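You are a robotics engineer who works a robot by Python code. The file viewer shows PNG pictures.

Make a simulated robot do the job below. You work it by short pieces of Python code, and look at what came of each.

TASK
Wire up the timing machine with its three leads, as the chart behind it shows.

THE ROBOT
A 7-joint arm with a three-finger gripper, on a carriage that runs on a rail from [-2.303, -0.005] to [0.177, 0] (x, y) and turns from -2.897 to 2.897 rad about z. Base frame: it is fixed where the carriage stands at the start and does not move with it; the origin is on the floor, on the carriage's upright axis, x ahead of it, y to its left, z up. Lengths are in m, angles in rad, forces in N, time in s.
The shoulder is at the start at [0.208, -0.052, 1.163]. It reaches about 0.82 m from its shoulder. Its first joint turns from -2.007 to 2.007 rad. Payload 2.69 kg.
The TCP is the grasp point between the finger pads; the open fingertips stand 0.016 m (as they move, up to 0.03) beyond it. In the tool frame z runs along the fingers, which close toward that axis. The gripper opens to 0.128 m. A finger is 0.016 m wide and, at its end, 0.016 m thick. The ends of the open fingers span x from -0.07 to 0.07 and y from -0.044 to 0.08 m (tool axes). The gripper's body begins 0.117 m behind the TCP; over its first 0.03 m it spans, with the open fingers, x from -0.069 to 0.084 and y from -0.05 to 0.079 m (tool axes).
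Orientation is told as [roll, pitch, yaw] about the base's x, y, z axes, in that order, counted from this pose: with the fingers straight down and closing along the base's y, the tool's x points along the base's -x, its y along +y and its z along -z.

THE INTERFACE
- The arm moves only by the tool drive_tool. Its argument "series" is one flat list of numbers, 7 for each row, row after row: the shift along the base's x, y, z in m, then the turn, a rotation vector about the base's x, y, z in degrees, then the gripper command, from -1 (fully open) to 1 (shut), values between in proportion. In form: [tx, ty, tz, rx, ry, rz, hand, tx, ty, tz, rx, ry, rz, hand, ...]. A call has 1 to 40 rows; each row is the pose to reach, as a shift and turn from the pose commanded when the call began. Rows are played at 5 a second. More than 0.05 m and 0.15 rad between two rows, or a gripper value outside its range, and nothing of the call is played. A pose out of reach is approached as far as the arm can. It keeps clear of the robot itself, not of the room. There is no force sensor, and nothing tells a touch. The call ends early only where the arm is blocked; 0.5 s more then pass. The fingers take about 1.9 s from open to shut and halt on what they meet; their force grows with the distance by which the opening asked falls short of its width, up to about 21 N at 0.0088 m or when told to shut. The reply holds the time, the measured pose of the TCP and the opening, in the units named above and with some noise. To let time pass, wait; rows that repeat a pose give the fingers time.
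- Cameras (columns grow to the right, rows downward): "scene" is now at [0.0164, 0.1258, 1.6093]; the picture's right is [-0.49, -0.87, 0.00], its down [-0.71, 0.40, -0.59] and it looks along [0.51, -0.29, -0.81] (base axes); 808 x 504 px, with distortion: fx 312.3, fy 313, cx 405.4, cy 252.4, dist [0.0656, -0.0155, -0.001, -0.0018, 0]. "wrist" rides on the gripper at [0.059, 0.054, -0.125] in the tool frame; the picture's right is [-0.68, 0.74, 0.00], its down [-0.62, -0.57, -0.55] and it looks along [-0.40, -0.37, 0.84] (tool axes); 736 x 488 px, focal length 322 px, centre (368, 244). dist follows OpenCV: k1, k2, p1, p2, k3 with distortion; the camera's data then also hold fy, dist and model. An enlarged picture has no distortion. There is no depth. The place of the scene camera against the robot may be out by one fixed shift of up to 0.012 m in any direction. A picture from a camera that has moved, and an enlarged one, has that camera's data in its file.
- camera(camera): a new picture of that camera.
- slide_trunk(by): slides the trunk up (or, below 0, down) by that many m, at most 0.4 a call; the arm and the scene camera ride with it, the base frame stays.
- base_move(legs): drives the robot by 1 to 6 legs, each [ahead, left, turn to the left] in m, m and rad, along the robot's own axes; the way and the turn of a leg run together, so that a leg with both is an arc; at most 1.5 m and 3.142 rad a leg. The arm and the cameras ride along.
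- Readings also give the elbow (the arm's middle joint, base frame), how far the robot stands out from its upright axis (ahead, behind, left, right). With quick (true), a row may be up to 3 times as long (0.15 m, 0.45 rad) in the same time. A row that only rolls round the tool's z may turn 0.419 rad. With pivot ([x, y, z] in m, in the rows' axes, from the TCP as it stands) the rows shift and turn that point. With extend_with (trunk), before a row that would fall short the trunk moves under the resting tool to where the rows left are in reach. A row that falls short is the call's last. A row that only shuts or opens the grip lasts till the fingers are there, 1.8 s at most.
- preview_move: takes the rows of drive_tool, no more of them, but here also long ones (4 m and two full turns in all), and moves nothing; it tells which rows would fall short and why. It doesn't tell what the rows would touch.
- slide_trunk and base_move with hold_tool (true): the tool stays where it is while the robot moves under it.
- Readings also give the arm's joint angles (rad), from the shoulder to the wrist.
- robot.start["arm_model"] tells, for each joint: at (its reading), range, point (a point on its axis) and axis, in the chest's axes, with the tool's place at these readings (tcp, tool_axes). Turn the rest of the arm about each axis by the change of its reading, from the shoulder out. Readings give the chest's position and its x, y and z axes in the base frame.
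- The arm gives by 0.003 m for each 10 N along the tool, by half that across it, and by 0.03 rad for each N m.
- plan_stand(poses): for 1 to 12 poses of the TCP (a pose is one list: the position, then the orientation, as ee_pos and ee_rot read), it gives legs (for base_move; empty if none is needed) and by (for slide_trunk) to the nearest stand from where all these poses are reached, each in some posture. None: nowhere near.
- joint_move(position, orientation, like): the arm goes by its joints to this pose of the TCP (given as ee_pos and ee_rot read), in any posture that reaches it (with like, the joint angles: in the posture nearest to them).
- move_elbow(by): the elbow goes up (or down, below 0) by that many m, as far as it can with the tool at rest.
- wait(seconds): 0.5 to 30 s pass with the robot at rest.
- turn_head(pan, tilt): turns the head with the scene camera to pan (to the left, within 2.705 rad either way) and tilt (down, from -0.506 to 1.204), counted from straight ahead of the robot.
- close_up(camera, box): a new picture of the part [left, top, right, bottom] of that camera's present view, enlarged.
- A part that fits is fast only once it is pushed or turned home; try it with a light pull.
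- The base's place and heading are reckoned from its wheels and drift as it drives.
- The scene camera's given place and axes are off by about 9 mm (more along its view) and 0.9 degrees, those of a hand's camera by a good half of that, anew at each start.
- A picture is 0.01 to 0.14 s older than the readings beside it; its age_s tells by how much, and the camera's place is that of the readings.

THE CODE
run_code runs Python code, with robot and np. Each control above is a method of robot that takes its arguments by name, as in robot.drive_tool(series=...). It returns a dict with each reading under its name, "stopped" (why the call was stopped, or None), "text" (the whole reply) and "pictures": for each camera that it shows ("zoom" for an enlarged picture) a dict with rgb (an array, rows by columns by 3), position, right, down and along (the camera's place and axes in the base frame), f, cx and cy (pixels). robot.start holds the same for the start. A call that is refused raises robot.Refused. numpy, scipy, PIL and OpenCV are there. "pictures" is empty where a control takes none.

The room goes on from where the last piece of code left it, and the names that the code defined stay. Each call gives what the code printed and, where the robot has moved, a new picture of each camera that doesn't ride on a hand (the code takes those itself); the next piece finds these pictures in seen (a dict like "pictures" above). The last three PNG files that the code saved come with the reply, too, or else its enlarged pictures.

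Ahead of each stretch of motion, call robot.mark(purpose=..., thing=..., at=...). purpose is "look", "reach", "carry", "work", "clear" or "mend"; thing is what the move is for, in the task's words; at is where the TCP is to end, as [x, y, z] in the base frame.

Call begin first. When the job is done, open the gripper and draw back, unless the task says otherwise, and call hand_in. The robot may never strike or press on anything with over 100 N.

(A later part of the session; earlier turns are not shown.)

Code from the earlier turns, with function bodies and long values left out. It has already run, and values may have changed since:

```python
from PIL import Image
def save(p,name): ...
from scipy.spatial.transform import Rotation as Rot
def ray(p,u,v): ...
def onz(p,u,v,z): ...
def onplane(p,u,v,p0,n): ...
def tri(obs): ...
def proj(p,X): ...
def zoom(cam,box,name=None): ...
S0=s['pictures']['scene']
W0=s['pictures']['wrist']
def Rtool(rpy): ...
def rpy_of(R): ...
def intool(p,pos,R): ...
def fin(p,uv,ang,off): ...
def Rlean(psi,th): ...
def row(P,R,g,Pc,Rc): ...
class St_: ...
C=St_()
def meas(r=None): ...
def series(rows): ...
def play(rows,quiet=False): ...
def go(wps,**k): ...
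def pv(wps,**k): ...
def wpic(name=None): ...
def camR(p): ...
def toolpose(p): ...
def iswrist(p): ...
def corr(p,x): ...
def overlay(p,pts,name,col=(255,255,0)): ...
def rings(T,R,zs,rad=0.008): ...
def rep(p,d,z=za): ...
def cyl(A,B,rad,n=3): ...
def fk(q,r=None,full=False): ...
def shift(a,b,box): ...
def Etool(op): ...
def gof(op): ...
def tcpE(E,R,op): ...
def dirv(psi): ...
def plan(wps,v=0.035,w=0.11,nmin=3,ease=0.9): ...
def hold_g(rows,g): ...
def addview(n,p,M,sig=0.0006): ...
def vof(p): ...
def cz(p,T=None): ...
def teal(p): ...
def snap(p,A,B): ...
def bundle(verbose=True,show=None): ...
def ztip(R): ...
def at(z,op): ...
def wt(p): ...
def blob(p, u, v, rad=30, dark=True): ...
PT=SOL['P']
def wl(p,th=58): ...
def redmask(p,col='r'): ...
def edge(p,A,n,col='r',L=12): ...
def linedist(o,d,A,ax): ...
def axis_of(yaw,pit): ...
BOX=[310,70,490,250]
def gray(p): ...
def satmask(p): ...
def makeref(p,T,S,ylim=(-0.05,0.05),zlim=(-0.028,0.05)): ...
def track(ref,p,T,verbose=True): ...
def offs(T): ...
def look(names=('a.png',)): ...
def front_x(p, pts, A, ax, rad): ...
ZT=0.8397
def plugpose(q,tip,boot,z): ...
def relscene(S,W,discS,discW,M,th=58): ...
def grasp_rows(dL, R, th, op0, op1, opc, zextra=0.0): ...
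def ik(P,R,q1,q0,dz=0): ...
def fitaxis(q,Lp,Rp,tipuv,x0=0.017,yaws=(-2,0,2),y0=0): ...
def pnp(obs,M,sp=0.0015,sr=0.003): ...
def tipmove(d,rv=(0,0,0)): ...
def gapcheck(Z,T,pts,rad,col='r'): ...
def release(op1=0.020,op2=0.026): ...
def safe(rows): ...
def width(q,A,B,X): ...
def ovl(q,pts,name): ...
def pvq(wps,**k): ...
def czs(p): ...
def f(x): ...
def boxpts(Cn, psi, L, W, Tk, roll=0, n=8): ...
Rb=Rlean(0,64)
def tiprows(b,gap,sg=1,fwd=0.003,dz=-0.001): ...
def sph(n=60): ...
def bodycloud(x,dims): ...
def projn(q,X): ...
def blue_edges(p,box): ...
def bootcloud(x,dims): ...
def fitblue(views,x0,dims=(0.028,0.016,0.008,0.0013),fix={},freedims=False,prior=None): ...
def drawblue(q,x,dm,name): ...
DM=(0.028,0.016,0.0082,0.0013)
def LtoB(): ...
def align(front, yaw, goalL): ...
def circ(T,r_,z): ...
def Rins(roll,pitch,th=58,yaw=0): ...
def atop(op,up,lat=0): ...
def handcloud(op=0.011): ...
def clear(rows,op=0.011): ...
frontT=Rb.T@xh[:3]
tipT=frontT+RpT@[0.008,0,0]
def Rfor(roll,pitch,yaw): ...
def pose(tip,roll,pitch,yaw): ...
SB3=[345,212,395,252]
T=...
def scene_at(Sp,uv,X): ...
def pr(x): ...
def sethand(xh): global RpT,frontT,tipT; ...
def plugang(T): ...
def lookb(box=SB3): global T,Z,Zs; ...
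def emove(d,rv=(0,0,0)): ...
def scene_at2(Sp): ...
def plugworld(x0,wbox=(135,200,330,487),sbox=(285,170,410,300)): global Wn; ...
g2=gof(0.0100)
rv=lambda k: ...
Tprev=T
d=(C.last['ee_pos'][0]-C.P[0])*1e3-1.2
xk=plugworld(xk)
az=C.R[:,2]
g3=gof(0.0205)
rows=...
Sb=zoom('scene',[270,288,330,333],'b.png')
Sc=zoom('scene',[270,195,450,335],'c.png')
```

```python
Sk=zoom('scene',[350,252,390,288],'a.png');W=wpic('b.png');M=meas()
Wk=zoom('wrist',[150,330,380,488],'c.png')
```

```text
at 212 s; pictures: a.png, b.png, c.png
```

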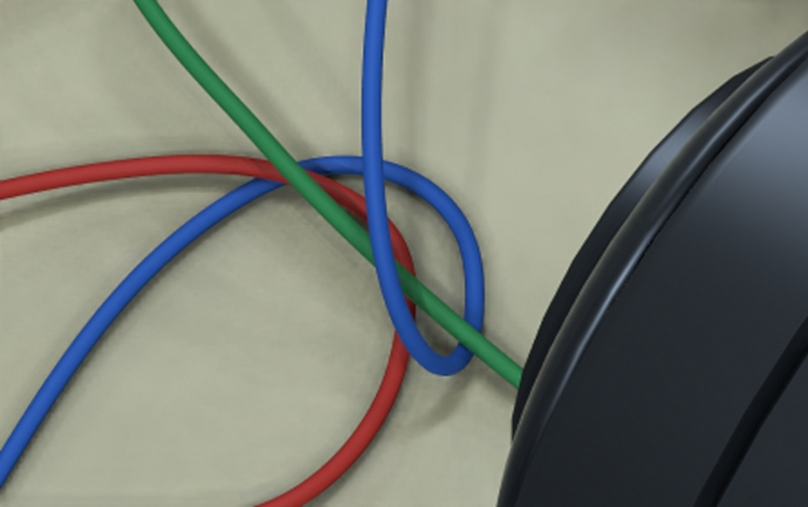

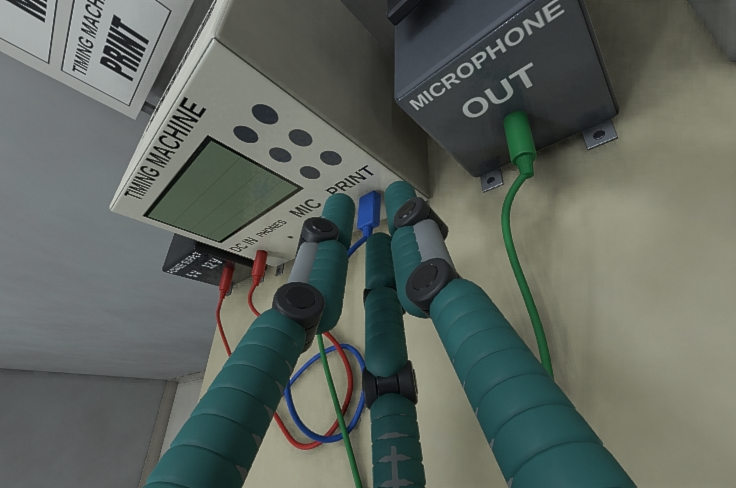

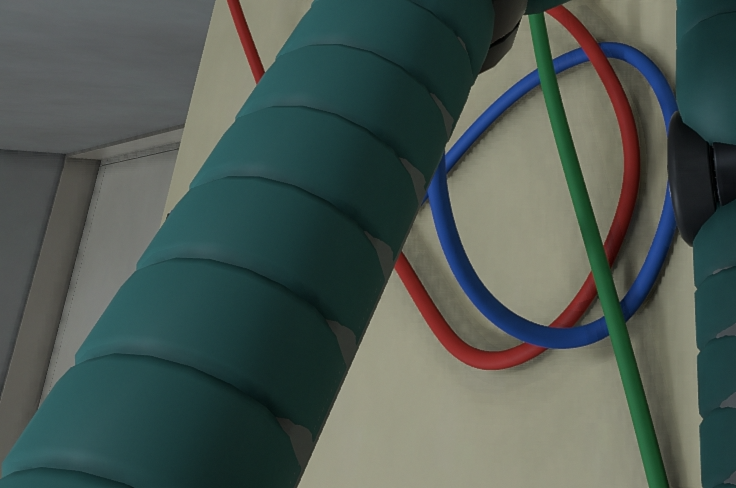

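```python
q=czs(Sc)
pl=[((200,403),.848),((240,408),.843),((285,388),.842),((322,347),.842),((350,300),.842),((385,263),.842),((420,247),.842),((450,258),.842),((457,285),.842),((447,301),.85),((433,280),.868),((430,235),.88),((431,200),.883),((437,148),.875)]
Pl=np.array([onz(q,*a,z) for a,z in pl]);print(Pl[[0,6,9,13]],'length',np.linalg.norm(np.diff(Pl,axis=0),axis=1).sum())
qb=czs(Sb);A,B,ps=plugpose(qb,(246,291),(441,206),0.8477)
xb,dm=fitblue([(qb,(270,180,438,310))],[*(A-0.009*dirv(ps)),90,0,ps],dims=DM,fix={2:0.8477,3:90,4:0});drawblue(qb,xb,dm,'a.png')
for inh in ((90,0,15),(88,0,15),(88,0,16),(86.5,2.5,15)):
    xg=np.array([0.044,0.006,-0.0192,*inh]);sethand(xg)
    print(inh);clear([(*pose(PT['DATA']+[0.008,0,0],180,0,0),1)],0.013)
xg=np.array([0.044,0.006,-0.0192,89,0,16]);sethand(xg)
Rg=Rfor(90,0,xb[5]);Pgr=xb[:3]-Rg@frontT;print('grasp',Pgr);clear([(Pgr,Rg,1)],0.013)
S=PT['DATA']
seq=[(np.array([0.55,0.05,0.94]),Rfor(125,5,55)),(Pgr+[0,0,0.03],Rg),(Pgr,Rg),pose([0.49,0.16,0.90],100,0,80),pose([0.47,-0.02,0.91],120,0,55),pose([0.55,-0.24,0.91],150,0,25),pose(S+[-0.02,0,0.01],180,0,0),pose(S+[0.018,0,0],180,0,0)]
print(robot.preview_move(series=series([(P,R,0.5) for P,R in seq[:7]]))['text'])
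print(robot.preview_move(series=series([(P,R,0.5) for P,R in seq[5:]]))['text'])
for q1 in (0.2,0.4,0.6,0.8):
    qq,e=ik(*seq[-1],q1,[0.4,0.83,1.72,0.8,0.67,1.91,0.02]);print(qq.round(2),round(e,4),fk(qq,full=True)[3:6].round(3).tolist())
```

```text
[[ 0.5602  0.1813  0.848 ]
 [ 0.608  -0.019   0.842 ]
 [ 0.5469 -0.0136  0.85  ]
 [ 0.6681 -0.0671  0.875 ]] length 0.44732316634758756
tip [0.5636 0.228  0.8477] boot [0.5619 0.1817 0.8477] len 0.04635856516203398 psi 87.85521506798898
front mm [563.2 218.7 847.7] roll,pitch(down),yaw [90.   0.  88.9] dims [28.  16.   8.2  1.3] med 1.22
(90, 0, 15)
min over table, last, to panels (mm): {'palm': (np.float64(19.9), np.float64(19.9), np.float64(120.6)), 'box': (np.float64(2.5), np.float64(2.5), np.float64(150.5)), 'cam': (np.float64(93.7), np.float64(93.7), np.float64(92.8)), 'wrist': (np.float64(35.2), np.float64(35.2), np.float64(215.9)), 'fing': (np.float64(14.4), np.float64(14.4), np.float64(9.2))}
(88, 0, 15)
min over table, last, to panels (mm): {'palm': (np.float64(17.1), np.float64(17.1), np.float64(120.6)), 'box': (np.float64(-0.4), np.float64(-0.4), np.float64(150.5)), 'cam': (np.float64(89.2), np.float64(89.2), np.float64(92.8)), 'wrist': (np.float64(30.3), np.float64(30.3), np.float64(215.9)), 'fing': (np.float64(13.9), np.float64(13.9), np.float64(9.2))}
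(88, 0, 16)
min over table, last, to panels (mm): {'palm': (np.float64(19.8), np.float64(19.8), np.float64(119.7)), 'box': (np.float64(2.5), np.float64(2.5), np.float64(150.9)), 'cam': (np.float64(91.5), np.float64(91.5), np.float64(91.2)), 'wrist': (np.float64(35.5), np.float64(35.5), np.float64(214.4)), 'fing': (np.float64(15.0), np.float64(15.0), np.float64(9.2))}
(86.5, 2.5, 15)
min over table, last, to panels (mm): {'palm': (np.float64(15.5), np.float64(15.5), np.float64(125.3)), 'box': (np.float64(-2.2), np.float64(-2.2), np.float64(155.2)), 'cam': (np.float64(86.2), np.float64(86.2), np.float64(98.4)), 'wrist': (np.float64(27.4), np.float64(27.4), np.float64(222.2)), 'fing': (np.float64(13.7), np.float64(13.7), np.float64(10.3))}
grasp [0.5563 0.1749 0.867 ]
min over table, last, to panels (mm): {'palm': (np.float64(34.7), np.float64(34.7), np.float64(137.1)), 'box': (np.float64(93.3), np.float64(93.3), np.float64(120.1)), 'cam': (np.float64(107.6), np.float64(107.6), np.float64(209.1)), 'wrist': (np.float64(82.0), np.float64(82.0), np.float64(156.7)), 'fing': (np.float64(1.4), np.float64(1.4), np.float64(129.5))}
every row is in reach
every row is in reach
[0.2  1.06 1.65 0.89 0.75 1.76 0.2 ] 0.0 [[0.387, -0.302, 1.119], [0.409, -0.37, 1.078], [0.437, -0.457, 0.948]]
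[0.4  0.82 1.56 1.13 0.85 1.68 0.09] 0.0 [[0.391, -0.332, 1.143], [0.413, -0.392, 1.091], [0.437, -0.457, 0.948]]
[0.6  0.56 1.52 1.28 0.94 1.63 0.01] 0.0 [[0.392, -0.354, 1.156], [0.415, -0.407, 1.097], [0.437, -0.457, 0.948]]
[ 0.8   0.29  1.5   1.36  1.04  1.59 -0.04] 0.0 [[0.391, -0.369, 1.162], [0.416, -0.417, 1.1], [0.437, -0.457, 0.948]]
at 212 s; pictures: scene, a.png
```

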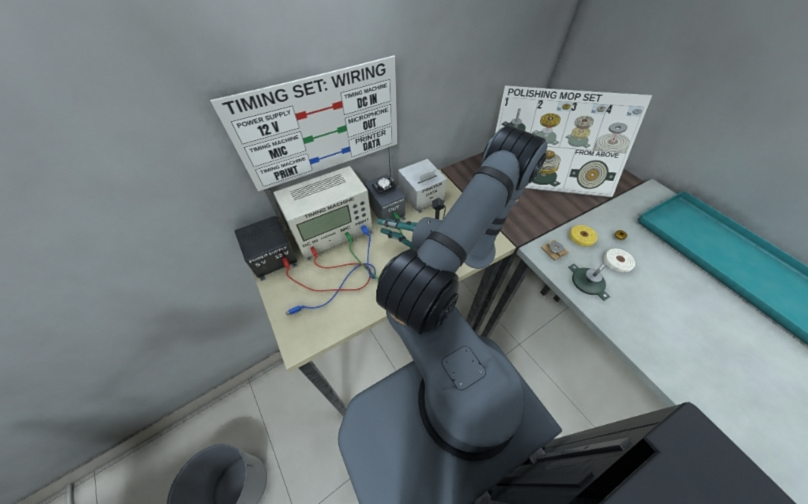

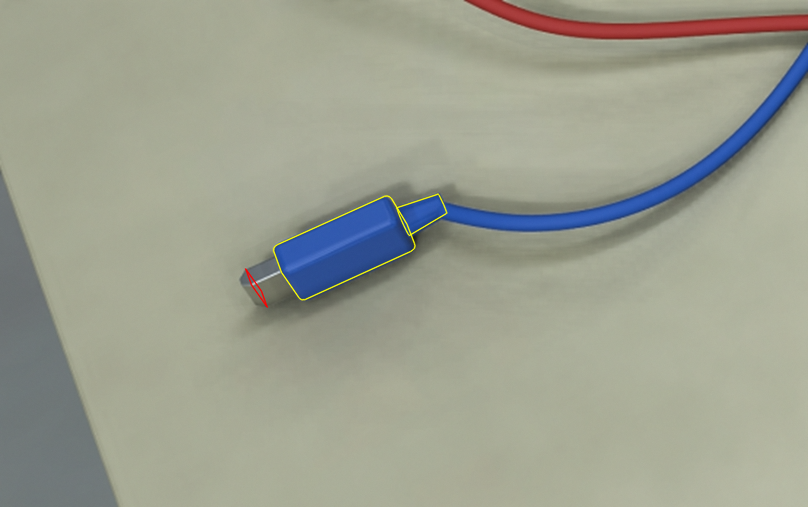

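```python
print('grey corner',tri([(cz(W0),366,222),(cz(S0),497,233)]),'block',tri([(cz(W0),305,234),(cz(S0),533,231)]))
xg=np.array([0.0435,0.0062,-0.0185,90,0,16]);sethand(xg)
Rg=Rfor(90,0,88.5);Pgr=xb[:3]-Rg@frontT
g=gof(0.026);Ph=Pgr+Rg@(Etool(0.013)-Etool(0.026))+[0,0,0.0075]+[0.001,0,0]
rows=safe(plan([([0.575,0.02,0.95],Rfor(128,6,52),g),(Ph+[0,-0.005,0.035],Rfor(92,0,86),g),(Ph,Rg,g,0.014)],w=0.12));clear(rows,0.026)
robot.mark(purpose='reach',thing='blue lead, second plug',at=[float(v) for v in Pgr])
r=play(rows);M=meas()
Wg=zoom('wrist',[270,130,470,290],'a.png');SB4=[268,286,332,334];Sg=zoom('scene',SB4,'b.png')
```

```text
grey corner (array([ 0.4332, -0.4517,  0.8191]), [0.0019, 0.0019]) block (array([ 0.3679, -0.5314,  0.8501]), [0.0014, 0.0014])
23 every row is in reach
min over table, last, to panels (mm): {'palm': (np.float64(44.3), np.float64(44.3), np.float64(138.2)), 'box': (np.float64(67.3), np.float64(104.1), np.float64(121.4)), 'cam': (np.float64(116.4), np.float64(116.4), np.float64(123.2)), 'wrist': (np.float64(91.0), np.float64(91.0), np.float64(159.9)), 'fing': (np.float64(8.3), np.float64(8.3), np.float64(43.0))}
t 217.4 stopped None pos [0.556  0.1743 0.8754] err mm [-1.0529 -1.3045 -1.8085] rot err deg [-0.04  0.25 -0.26] open 0.0259
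  q [-0.667, 1.326, 1.243, 2.124, 0.997, 1.236, -2.154] elbow [0.4957, -0.0747, 1.2344] chest [0.0862, -0.0008, 1.1757]
at 217 s; pictures: scene, a.png, b.png
```

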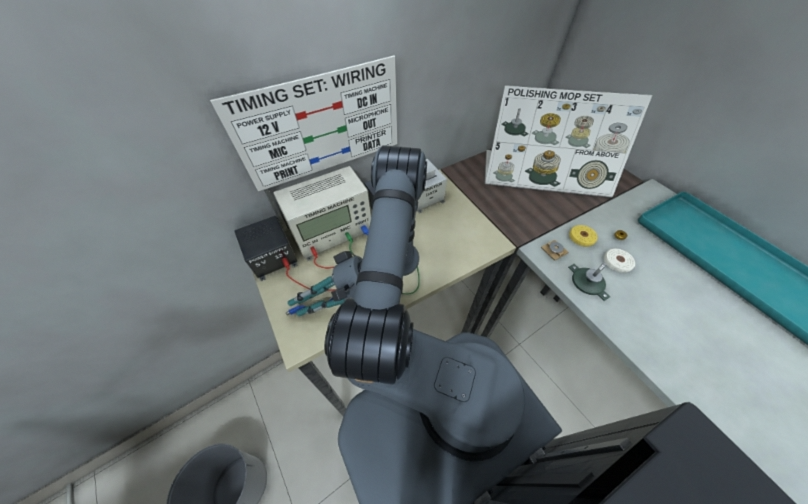

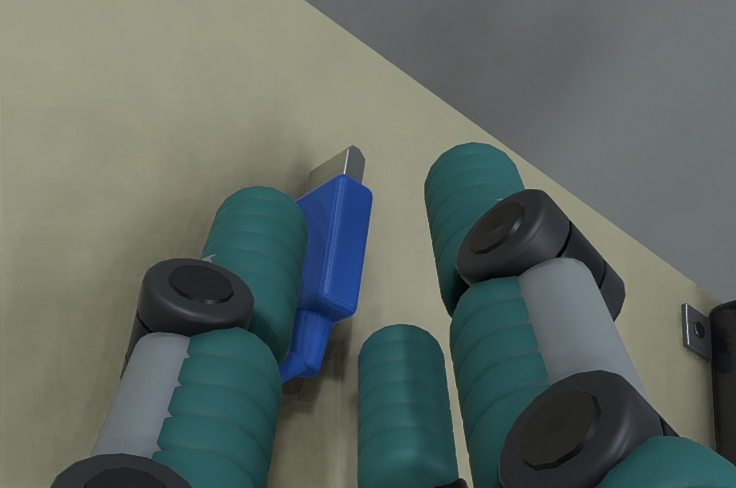

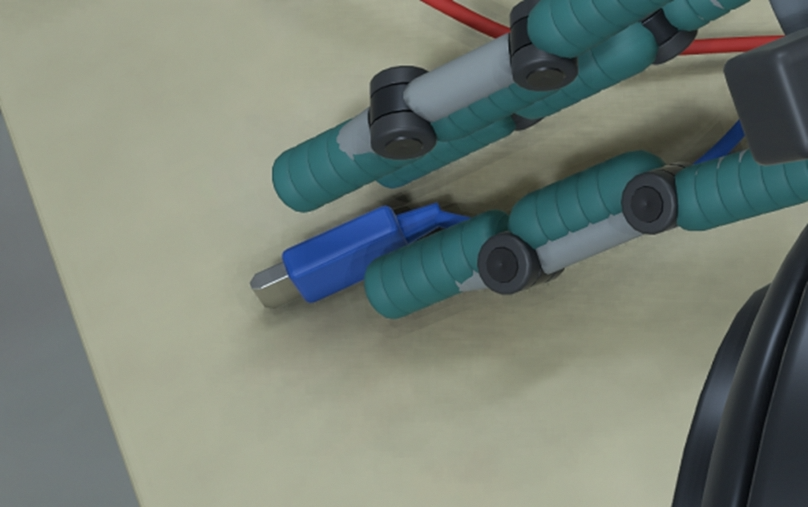

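```python
qs=relscene(Sg,Wg,(503,264),(201,281),M,64);qw=wl(Wg,64)
x,dm=fitblue([(qw,(285,160,400,365)),(qs,(275,195,440,310))],[0.0435,0.006,-0.0275,90,0,16],dims=DM,fix={3:90,4:0})
drawblue(qw,x,dm,'a.png');drawblue(qs,x,dm,'b.png');print('table',ZT-M[0][2],'E grip',Rb@Etool(0.013))
```

```text
scene shift mm [ 0.5752  0.4459 -0.1108]
front mm [ 45.5   6.3 -29.3] roll,pitch(down),yaw [90.   0.  17.5] dims [28.  16.   8.2  1.3] med 0.68
table -0.035699999999999954 E grip [ 0.0213  0.     -0.0185]
at 217 s; pictures: a.png, b.png
```

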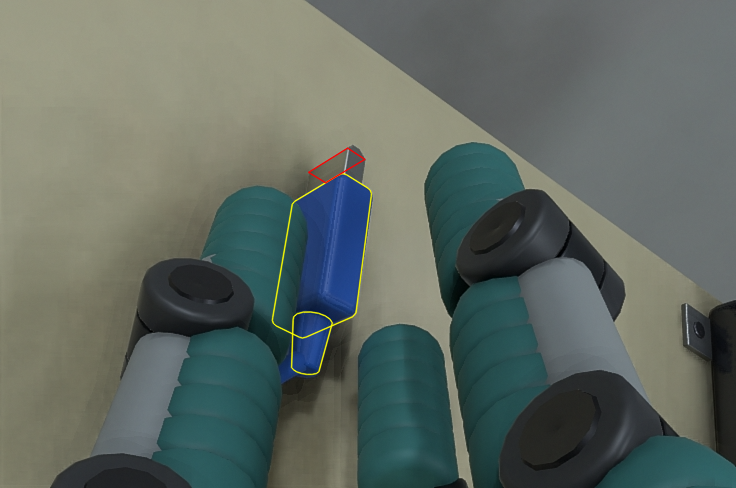

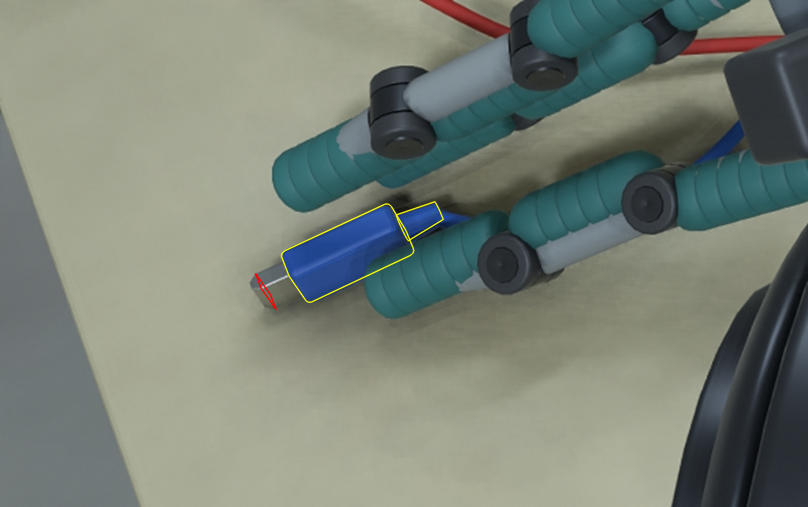

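```python
def align2(front,yaw,goalL,goalyaw):
    Rz=LtoB();Fw=C.P+Rz@front;R=Rot.from_euler('z',yaw-goalyaw,degrees=True).as_matrix()@C.R
    return Fw-R@Rb.T@np.array(goalL),R
OPC=0.0125
Pf,R_=align2(np.array([x[0],x[1],-0.0288]),x[5],[0.0442,0.0068,-0.0186],15.8)
def atop(op,up): return (Pf+R_@(Etool(OPC)-Etool(op))+[0,0,up],R_,gof(op))
rows=[atop(0.026,0.005),atop(0.0225,0.002),atop(0.019,0.0005),atop(0.016,0.0001),(Pf,R_,gof(0.0105)),(Pf,R_,gof(0.005))]
print(C.P,[q_[0] for q_ in rows])
r=play(safe(rows));Mh=meas()
Wh=zoom('wrist',[290,140,450,270]);Sh=zoom('scene',SB4)
save(Wh,'a.png');save(Sh,'b.png')
```

```text
[0.5571 0.1756 0.8772] [array([0.5593, 0.1768, 0.8757]), array([0.5593, 0.1766, 0.8717]), array([0.5593, 0.1766, 0.8693]), array([0.5593, 0.1765, 0.8681]), array([0.5593, 0.1765, 0.867 ]), array([0.5593, 0.1765, 0.867 ])]
6 every row is in reach
t 223.6 stopped None pos [0.5583 0.1753 0.866 ] err mm [-0.9817 -1.2449 -1.0085] rot err deg [ 0.03  0.11 -0.14] open 0.0119
  q [-0.646, 1.283, 1.278, 2.066, 0.969, 1.241, -2.126] elbow [0.4972, -0.0761, 1.2243] chest [0.0862, -0.0009, 1.1757]
at 224 s; pictures: scene, a.png, b.png
```

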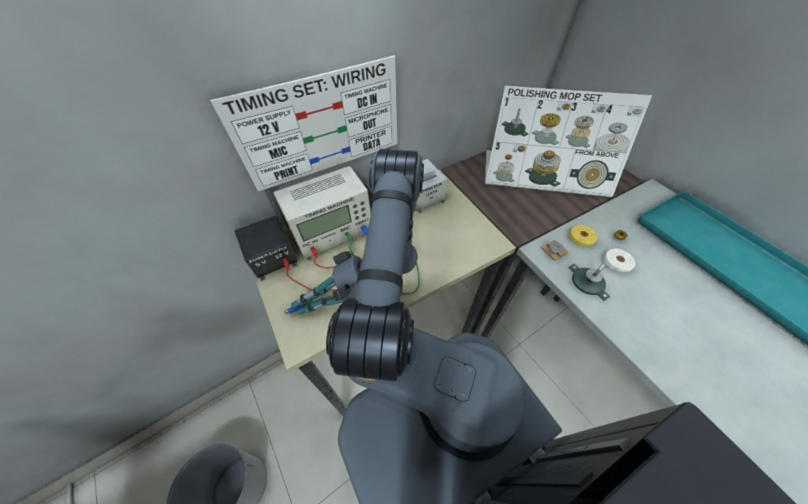

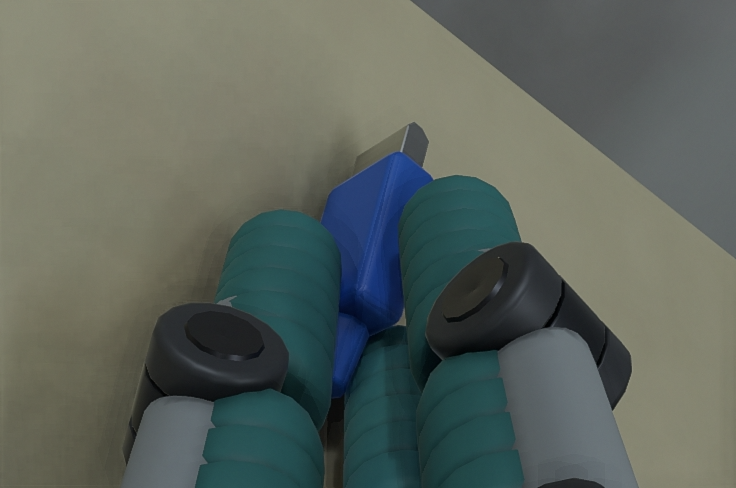

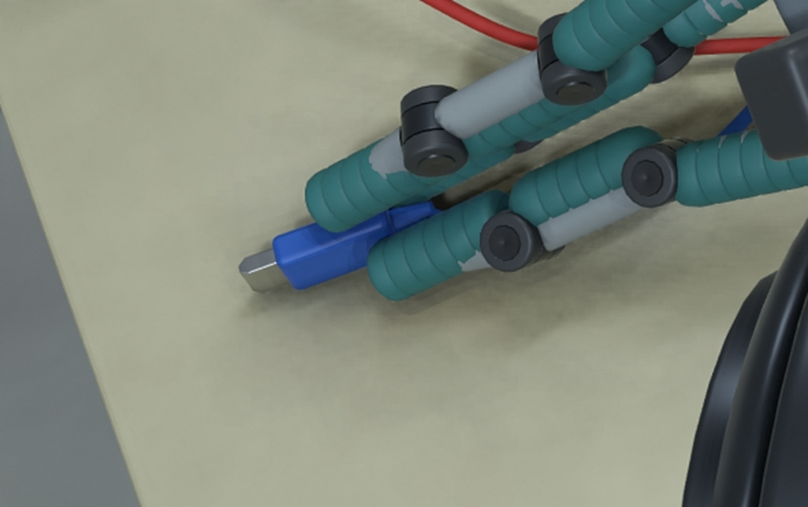

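```python
qsH=relscene(Sh,Wh,(508,243),(224,333),Mh,64);qw=wl(Wh,64)
xh,dm=fitblue([(qw,(310,140,440,390)),(qsH,(265,190,432,300))],[0.045,0.004,-0.0186,90,0,10],dims=DM)
drawblue(qw,xh,dm,'a.png');drawblue(qsH,xh,dm,'b.png')
```

```text
scene shift mm [1.7468 0.6013 0.0228]
front mm [ 47.2   3.4 -18.9] roll,pitch(down),yaw [91.7  2.   8.4] dims [28.  16.   8.2  1.3] med 0.63
at 224 s; pictures: a.png, b.png
```

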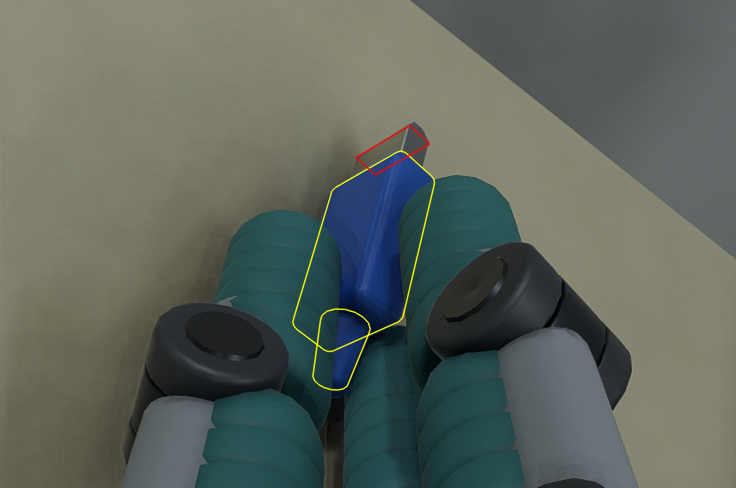

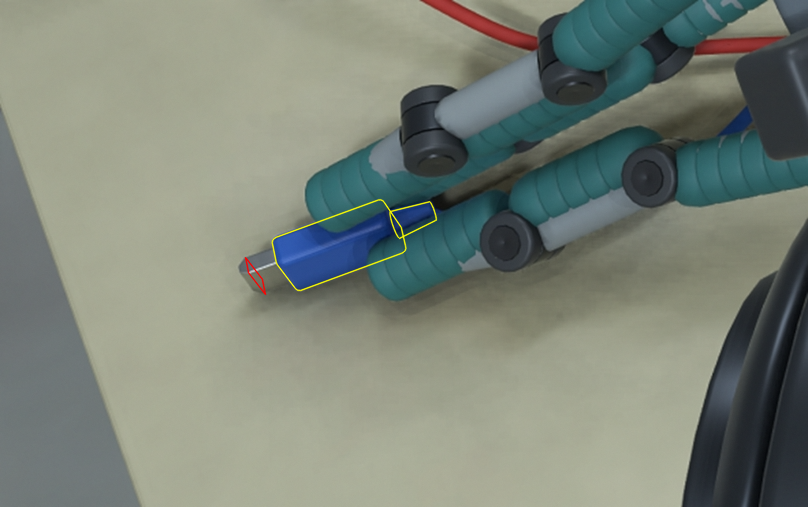

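```python
robot.mark(purpose='mend',thing='blue lead, second plug: deeper grip',at=[float(v) for v in C.P+LtoB()@[0.0035,0,0]])
b=C.P.copy();dl=LtoB()@np.array([0.0036,0.0003,0]);up=np.array([0,0,0.0009])
rows=[(b+up,C.R,gof(0.0155)),(b+up+dl*0.6,C.R,gof(0.0155)),(b+up+dl,C.R,gof(0.0155)),(b+dl+up*0.4,C.R,gof(0.010)),(b+dl+up*0.4,C.R,gof(0.004))]
r=play(safe(rows));Mh=meas()
Wh=zoom('wrist',[290,140,450,270]);Sh=zoom('scene',SB4)
save(Wh,'a.png');save(Sh,'b.png')
```

```text
5 every row is in reach
t 230.4 stopped None pos [0.5594 0.1786 0.8658] err mm [-0.5727 -1.4907 -1.5685] rot err deg [ 0.4   0.36 -0.14] open 0.0119
  q [-0.653, 1.281, 1.283, 2.063, 0.976, 1.246, -2.129] elbow [0.4998, -0.0739, 1.2243] chest [0.086, -0.001, 1.1757]
at 231 s; pictures: scene, a.png, b.png
```

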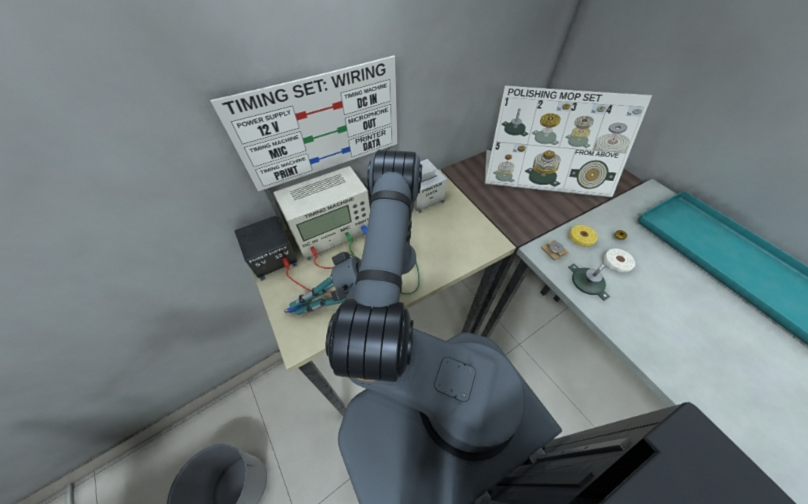

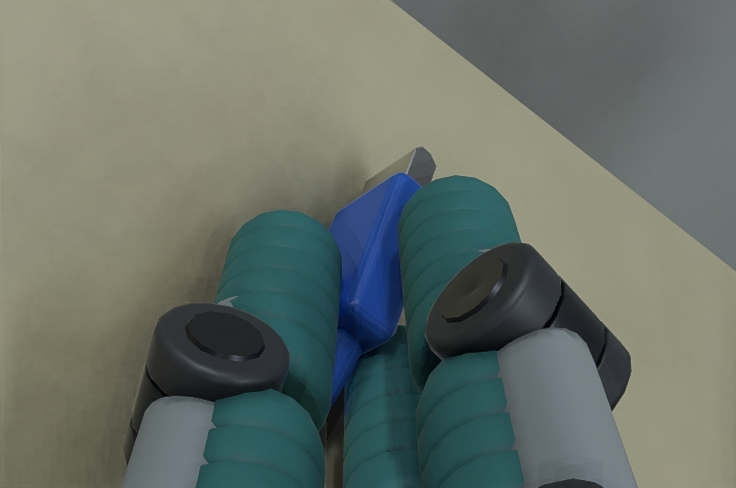

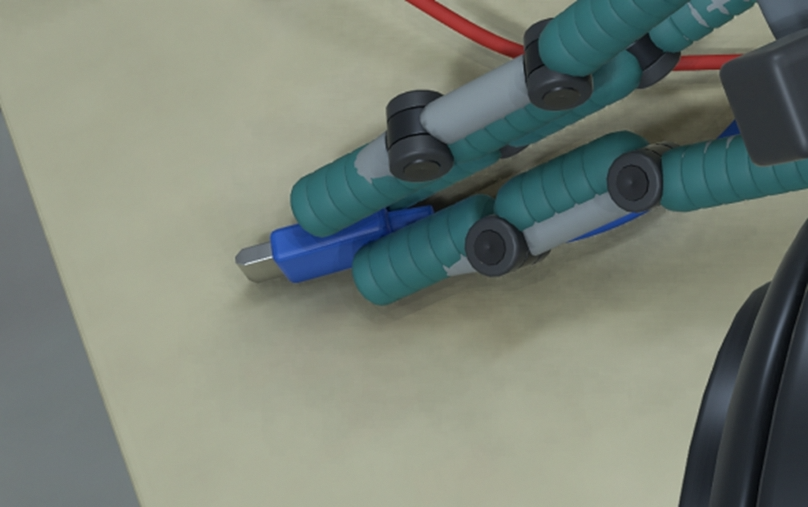

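```python
qsH=relscene(Sh,Wh,(492,246),(224,333),Mh,64)
xh,dm=fitblue([(wl(Wh,64),(320,160,440,395)),(qsH,(265,195,430,295))],[0.044,0.001,-0.019,90,0,3],dims=DM)
print(xh,dm)
import inspect
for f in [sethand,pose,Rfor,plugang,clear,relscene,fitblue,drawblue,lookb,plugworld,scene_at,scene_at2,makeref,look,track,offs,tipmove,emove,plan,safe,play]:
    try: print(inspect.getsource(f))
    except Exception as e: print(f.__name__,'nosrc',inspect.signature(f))
```

```text
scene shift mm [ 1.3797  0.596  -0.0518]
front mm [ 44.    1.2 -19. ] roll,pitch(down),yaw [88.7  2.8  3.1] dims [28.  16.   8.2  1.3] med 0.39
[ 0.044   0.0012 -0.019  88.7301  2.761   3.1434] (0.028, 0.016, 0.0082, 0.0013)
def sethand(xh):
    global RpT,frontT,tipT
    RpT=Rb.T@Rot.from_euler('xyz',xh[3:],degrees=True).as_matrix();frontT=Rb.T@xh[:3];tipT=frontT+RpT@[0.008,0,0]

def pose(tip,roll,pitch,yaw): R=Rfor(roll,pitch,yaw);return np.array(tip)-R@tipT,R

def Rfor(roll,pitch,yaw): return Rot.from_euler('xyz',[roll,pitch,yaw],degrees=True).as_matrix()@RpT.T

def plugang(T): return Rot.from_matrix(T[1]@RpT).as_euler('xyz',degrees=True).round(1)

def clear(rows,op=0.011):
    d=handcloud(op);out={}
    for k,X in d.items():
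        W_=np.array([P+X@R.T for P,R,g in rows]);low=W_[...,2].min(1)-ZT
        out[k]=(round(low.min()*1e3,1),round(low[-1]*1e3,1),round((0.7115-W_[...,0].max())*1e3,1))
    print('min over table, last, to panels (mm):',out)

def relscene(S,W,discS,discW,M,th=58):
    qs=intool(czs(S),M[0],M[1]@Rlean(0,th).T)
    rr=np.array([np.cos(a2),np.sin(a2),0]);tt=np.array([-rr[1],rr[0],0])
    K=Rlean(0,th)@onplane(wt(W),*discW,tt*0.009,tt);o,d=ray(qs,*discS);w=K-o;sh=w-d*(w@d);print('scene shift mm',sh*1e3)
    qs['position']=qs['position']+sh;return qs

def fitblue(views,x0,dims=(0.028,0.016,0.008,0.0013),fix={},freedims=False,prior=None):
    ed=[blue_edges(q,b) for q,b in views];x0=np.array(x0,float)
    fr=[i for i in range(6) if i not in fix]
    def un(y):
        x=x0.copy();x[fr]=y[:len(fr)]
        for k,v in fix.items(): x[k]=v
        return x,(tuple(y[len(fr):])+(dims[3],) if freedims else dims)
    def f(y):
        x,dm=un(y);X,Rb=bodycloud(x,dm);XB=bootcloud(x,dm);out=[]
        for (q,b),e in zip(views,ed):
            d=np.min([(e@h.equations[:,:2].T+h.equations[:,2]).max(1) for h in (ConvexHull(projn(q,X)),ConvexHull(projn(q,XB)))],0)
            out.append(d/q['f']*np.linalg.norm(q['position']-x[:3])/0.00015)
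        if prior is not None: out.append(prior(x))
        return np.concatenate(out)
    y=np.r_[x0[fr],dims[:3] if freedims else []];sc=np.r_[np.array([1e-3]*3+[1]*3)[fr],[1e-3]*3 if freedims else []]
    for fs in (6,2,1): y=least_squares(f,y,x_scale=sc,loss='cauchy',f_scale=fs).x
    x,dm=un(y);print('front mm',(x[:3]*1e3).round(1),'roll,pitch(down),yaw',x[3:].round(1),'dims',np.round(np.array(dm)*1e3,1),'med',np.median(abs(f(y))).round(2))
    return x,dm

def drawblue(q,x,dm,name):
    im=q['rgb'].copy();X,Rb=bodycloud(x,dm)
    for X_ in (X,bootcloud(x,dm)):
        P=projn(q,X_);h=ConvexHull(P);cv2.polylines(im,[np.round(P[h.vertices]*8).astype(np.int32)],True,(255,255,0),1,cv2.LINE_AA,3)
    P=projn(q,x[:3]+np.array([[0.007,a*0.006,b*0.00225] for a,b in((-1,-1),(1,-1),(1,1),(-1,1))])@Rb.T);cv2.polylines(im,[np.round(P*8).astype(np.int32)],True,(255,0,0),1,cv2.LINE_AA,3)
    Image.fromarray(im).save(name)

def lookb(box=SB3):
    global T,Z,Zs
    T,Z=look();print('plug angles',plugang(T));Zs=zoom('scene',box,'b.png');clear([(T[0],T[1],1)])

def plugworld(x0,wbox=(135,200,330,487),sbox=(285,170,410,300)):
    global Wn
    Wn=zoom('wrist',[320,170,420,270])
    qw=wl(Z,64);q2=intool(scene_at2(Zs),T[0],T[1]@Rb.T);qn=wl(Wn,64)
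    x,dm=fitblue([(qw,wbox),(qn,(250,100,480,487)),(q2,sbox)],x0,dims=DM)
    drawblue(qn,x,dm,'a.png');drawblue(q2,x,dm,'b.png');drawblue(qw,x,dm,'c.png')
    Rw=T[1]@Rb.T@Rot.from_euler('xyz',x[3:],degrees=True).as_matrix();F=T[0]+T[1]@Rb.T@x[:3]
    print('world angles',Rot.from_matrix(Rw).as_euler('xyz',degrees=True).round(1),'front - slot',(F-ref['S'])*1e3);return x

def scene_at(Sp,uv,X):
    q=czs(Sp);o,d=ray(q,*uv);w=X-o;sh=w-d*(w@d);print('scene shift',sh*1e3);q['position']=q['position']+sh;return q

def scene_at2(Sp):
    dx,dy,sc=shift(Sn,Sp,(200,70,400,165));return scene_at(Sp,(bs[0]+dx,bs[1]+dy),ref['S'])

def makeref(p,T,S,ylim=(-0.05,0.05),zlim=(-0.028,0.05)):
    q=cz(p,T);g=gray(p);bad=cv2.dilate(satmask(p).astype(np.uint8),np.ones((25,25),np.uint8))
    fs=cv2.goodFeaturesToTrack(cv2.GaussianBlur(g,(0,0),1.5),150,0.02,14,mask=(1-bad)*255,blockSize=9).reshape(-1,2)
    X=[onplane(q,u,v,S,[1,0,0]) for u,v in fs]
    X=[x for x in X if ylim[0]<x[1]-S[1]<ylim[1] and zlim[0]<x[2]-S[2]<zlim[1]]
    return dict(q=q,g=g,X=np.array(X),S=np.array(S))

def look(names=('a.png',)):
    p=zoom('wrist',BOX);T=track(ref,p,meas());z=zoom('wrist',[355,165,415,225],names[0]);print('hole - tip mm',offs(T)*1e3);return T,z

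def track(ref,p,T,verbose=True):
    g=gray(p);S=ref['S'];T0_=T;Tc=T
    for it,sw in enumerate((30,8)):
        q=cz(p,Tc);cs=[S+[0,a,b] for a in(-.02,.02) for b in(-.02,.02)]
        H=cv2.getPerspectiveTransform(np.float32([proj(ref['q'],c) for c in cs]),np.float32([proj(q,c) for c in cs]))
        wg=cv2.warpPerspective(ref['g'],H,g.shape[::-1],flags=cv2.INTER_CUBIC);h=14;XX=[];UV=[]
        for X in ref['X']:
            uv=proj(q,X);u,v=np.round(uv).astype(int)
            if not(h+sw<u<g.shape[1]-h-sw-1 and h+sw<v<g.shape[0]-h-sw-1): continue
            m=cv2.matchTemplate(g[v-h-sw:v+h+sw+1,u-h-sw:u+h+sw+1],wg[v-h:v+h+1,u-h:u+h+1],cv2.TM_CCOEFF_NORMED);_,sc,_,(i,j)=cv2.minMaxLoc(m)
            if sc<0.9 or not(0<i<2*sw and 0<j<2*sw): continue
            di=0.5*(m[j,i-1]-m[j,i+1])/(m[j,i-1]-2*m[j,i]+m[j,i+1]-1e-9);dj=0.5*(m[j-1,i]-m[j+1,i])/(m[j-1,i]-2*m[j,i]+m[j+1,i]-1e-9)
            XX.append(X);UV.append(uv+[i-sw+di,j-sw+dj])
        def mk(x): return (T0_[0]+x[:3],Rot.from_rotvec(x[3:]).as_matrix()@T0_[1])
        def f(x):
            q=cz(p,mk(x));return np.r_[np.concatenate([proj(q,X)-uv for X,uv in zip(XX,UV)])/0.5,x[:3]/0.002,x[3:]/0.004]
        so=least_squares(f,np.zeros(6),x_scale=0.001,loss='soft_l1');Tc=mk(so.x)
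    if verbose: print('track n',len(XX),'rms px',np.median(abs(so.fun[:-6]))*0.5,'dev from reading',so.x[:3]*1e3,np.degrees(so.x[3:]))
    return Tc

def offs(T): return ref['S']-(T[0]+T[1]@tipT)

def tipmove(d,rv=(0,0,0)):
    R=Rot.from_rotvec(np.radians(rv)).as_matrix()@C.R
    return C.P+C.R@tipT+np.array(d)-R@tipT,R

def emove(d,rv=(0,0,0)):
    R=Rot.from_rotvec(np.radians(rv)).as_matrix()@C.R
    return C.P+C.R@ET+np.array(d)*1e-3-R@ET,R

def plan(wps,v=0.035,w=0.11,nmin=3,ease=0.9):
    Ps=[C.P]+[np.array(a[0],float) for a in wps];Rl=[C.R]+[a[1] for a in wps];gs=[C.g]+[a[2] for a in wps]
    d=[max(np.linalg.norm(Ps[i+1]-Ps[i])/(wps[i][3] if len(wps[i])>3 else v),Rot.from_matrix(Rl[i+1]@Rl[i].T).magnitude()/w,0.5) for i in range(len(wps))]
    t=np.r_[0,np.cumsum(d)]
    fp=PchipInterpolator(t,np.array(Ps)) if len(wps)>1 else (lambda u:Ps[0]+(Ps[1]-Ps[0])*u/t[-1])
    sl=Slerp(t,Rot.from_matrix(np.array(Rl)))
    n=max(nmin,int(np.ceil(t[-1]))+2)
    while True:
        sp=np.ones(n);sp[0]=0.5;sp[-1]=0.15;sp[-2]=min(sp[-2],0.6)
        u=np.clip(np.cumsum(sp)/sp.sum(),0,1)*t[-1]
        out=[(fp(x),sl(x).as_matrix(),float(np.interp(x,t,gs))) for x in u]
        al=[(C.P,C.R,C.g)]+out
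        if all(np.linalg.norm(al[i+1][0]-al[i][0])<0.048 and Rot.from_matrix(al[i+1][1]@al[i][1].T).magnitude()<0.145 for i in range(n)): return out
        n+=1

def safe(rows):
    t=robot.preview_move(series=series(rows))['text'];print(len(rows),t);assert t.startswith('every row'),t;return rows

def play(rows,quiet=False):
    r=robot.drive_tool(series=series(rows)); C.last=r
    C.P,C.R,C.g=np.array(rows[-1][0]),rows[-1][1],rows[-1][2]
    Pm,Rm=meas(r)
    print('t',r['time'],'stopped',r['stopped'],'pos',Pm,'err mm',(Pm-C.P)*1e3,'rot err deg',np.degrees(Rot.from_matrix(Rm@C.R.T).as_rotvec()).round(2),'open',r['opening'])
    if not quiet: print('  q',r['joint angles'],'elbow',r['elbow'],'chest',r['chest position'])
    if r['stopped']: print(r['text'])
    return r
at 231 s; pictures: none, as the robot has not moved
```

```python
sethand(xh)
drawblue(wl(Wh,64),xh,dm,'a.png')
print(plugang(meas()), meas()[0]+meas()[1]@tipT, C.g, C.last['joint angles'])
p=robot.camera(camera='scene')['pictures']['scene'];Image.fromarray(p['rgb']).save('b.png')
z=zoom('scene',[200,120,620,400],'c.png')
print(SB3,SB4,BOX)
```

```text
[89.2  2.5 77.2] [0.572  0.2291 0.8467] 0.9375 [-0.653, 1.281, 1.283, 2.063, 0.976, 1.246, -2.129]
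[345, 212, 395, 252] [268, 286, 332, 334] [310, 70, 490, 250]
at 233 s; pictures: a.png, b.png, c.png
```

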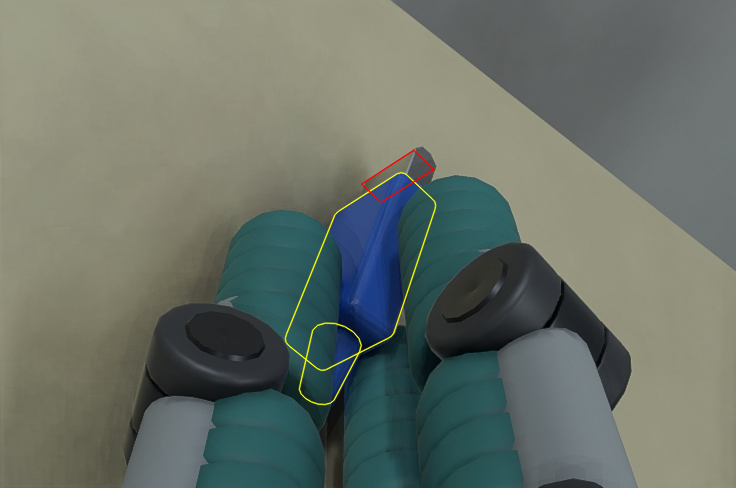

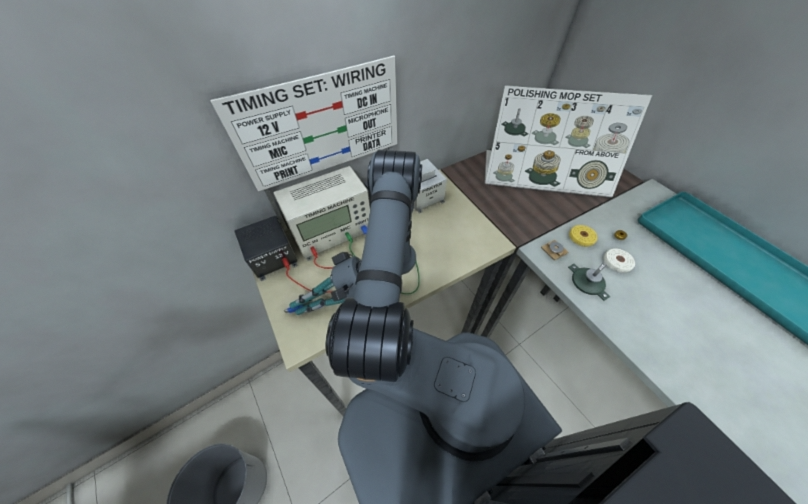

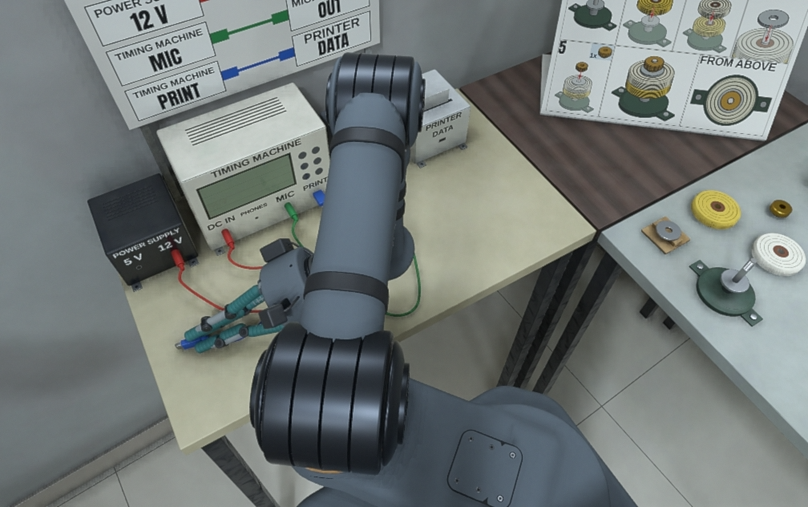

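```python
tip0=C.P+C.R@tipT;print(tip0,plugang((C.P,C.R)))
for pitch in (4,6,8,9.5,11):
    P,R=pose(PT['DATA']+[0.0,0,0.0],179,pitch,0);print(pitch,P);clear([(P,R,1)])
w1=[(C.P+[0,0,0.022],C.R,1.0,0.02),(*pose([0.50,0.165,0.90],100,0,78),1.0),(*pose([0.475,-0.02,0.91],120,5,55),1.0)]
rows=plan(w1);print(len(rows));clear(rows)
print(robot.preview_move(series=series(rows))['text'])
```

```text
[0.5726 0.2305 0.848 ] [88.7  2.8 77.4]
4 [ 0.66   -0.3304  0.8799]
min over table, last, to panels (mm): {'palm': (np.float64(3.7), np.float64(3.7), np.float64(138.6)), 'box': (np.float64(-14.7), np.float64(-14.7), np.float64(158.3)), 'cam': (np.float64(80.8), np.float64(80.8), np.float64(117.3)), 'wrist': (np.float64(-0.6), np.float64(-0.6), np.float64(237.4)), 'fing': (np.float64(11.6), np.float64(11.6), np.float64(18.3))}
6 [ 0.6602 -0.3304  0.8817]
min over table, last, to panels (mm): {'palm': (np.float64(9.6), np.float64(9.6), np.float64(137.4)), 'box': (np.float64(-8.7), np.float64(-8.7), np.float64(159.6)), 'cam': (np.float64(86.0), np.float64(86.0), np.float64(114.8)), 'wrist': (np.float64(10.3), np.float64(10.3), np.float64(236.6)), 'fing': (np.float64(14.1), np.float64(14.1), np.float64(18.2))}
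8 [ 0.6604 -0.3304  0.8836]
min over table, last, to panels (mm): {'palm': (np.float64(15.4), np.float64(15.4), np.float64(135.9)), 'box': (np.float64(-2.6), np.float64(-2.6), np.float64(160.7)), 'cam': (np.float64(91.0), np.float64(91.0), np.float64(112.0)), 'wrist': (np.float64(21.2), np.float64(21.2), np.float64(235.0)), 'fing': (np.float64(16.7), np.float64(16.7), np.float64(18.0))}
9.5 [ 0.6607 -0.3304  0.8849]
min over table, last, to panels (mm): {'palm': (np.float64(19.8), np.float64(19.8), np.float64(134.6)), 'box': (np.float64(2.0), np.float64(2.0), np.float64(161.3)), 'cam': (np.float64(94.8), np.float64(94.8), np.float64(109.5)), 'wrist': (np.float64(29.4), np.float64(29.4), np.float64(232.9)), 'fing': (np.float64(18.6), np.float64(18.6), np.float64(17.9))}
11 [ 0.661  -0.3304  0.8863]
min over table, last, to panels (mm): {'palm': (np.float64(24.1), np.float64(24.1), np.float64(133.1)), 'box': (np.float64(6.6), np.float64(6.6), np.float64(161.9)), 'cam': (np.float64(98.5), np.float64(98.5), np.float64(107.0)), 'wrist': (np.float64(37.6), np.float64(37.6), np.float64(230.7)), 'fing': (np.float64(20.5), np.float64(20.5), np.float64(17.7))}
12
min over table, last, to panels (mm): {'palm': (np.float64(44.6), np.float64(97.3), np.float64(132.0)), 'box': (np.float64(104.4), np.float64(119.5), np.float64(114.8)), 'cam': (np.float64(116.7), np.float64(190.5), np.float64(204.9)), 'wrist': (np.float64(91.3), np.float64(143.8), np.float64(148.5)), 'fing': (np.float64(12.7), np.float64(59.8), np.float64(126.1))}
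every row is in reach
at 235 s; pictures: scene
```

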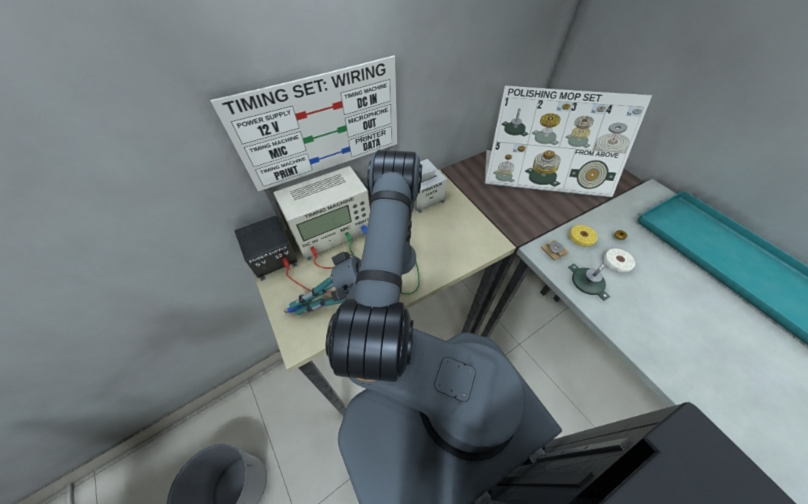

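```python
robot.mark(purpose='carry',thing='second plug of the blue lead, to the printer DATA socket',at=[0.64,-0.33,0.89])
play(rows)
zoom('wrist',[290,140,450,270],'a.png');zoom('scene',[240,180,480,340],'b.png');wpic('c.png')
```

```text
t 238.3 stopped None pos [ 0.4522 -0.0686  0.9282] err mm [ 0.3349 -2.1704 -1.386 ] rot err deg [-0.22 -0.08  0.1 ] open 0.0116
  q [0.117, 1.288, 1.052, 2.173, 0.283, 1.225, -1.356] elbow [0.3463, -0.2819, 1.287] chest [0.0862, -0.001, 1.1757]
at 239 s; pictures: scene, a.png, b.png, c.png
```

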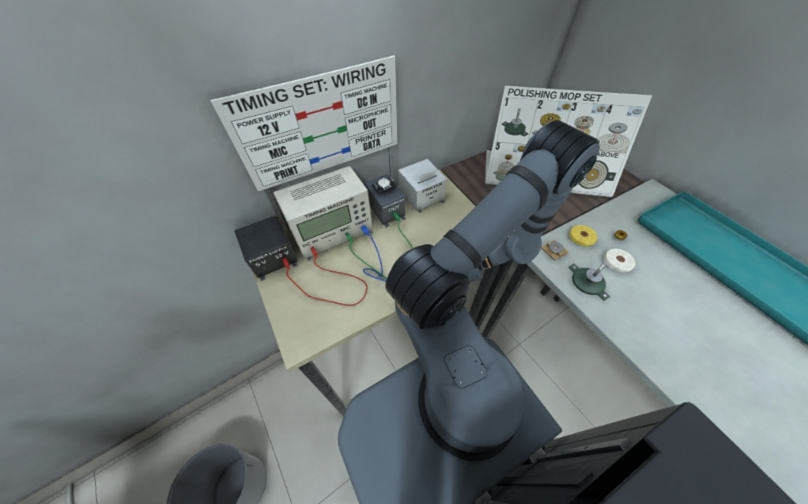

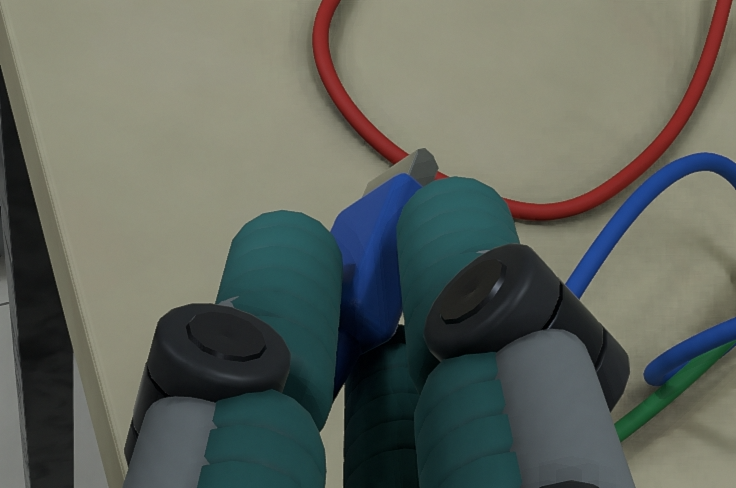

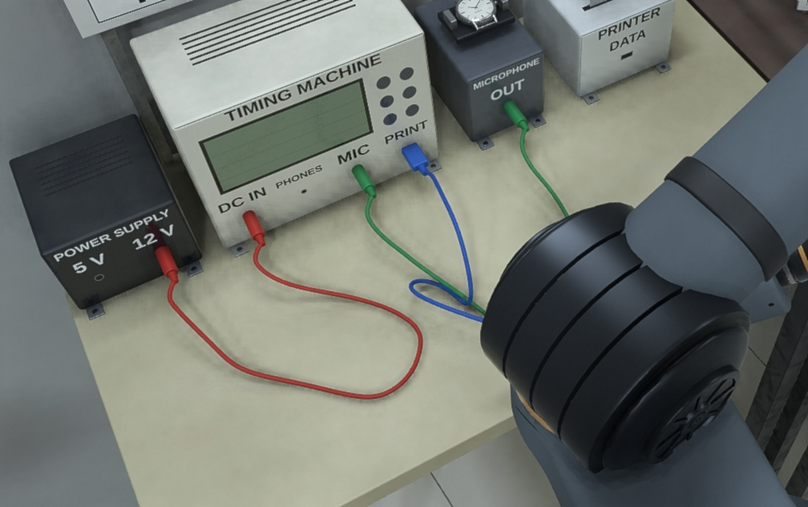

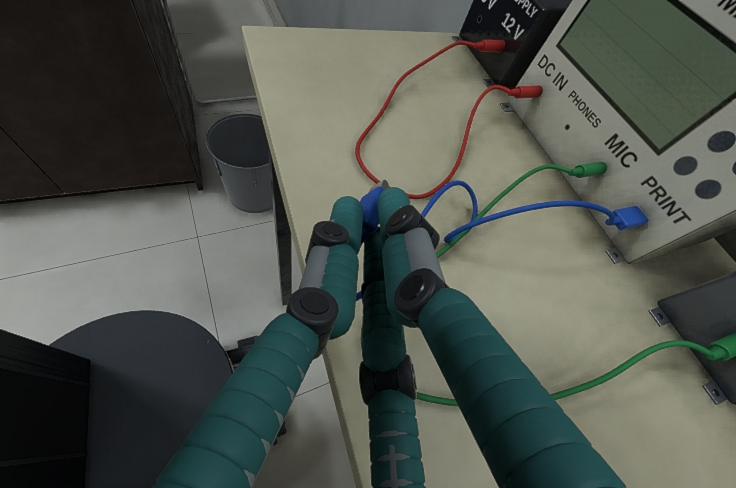

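```python
z=zoom('wrist',[400,160,520,280],'a.png');z2=zoom('scene',[352,255,396,290],'b.png');z3=zoom('wrist',[300,220,480,420],'c.png')
```

```text
at 242 s; pictures: a.png, b.png, c.png
```

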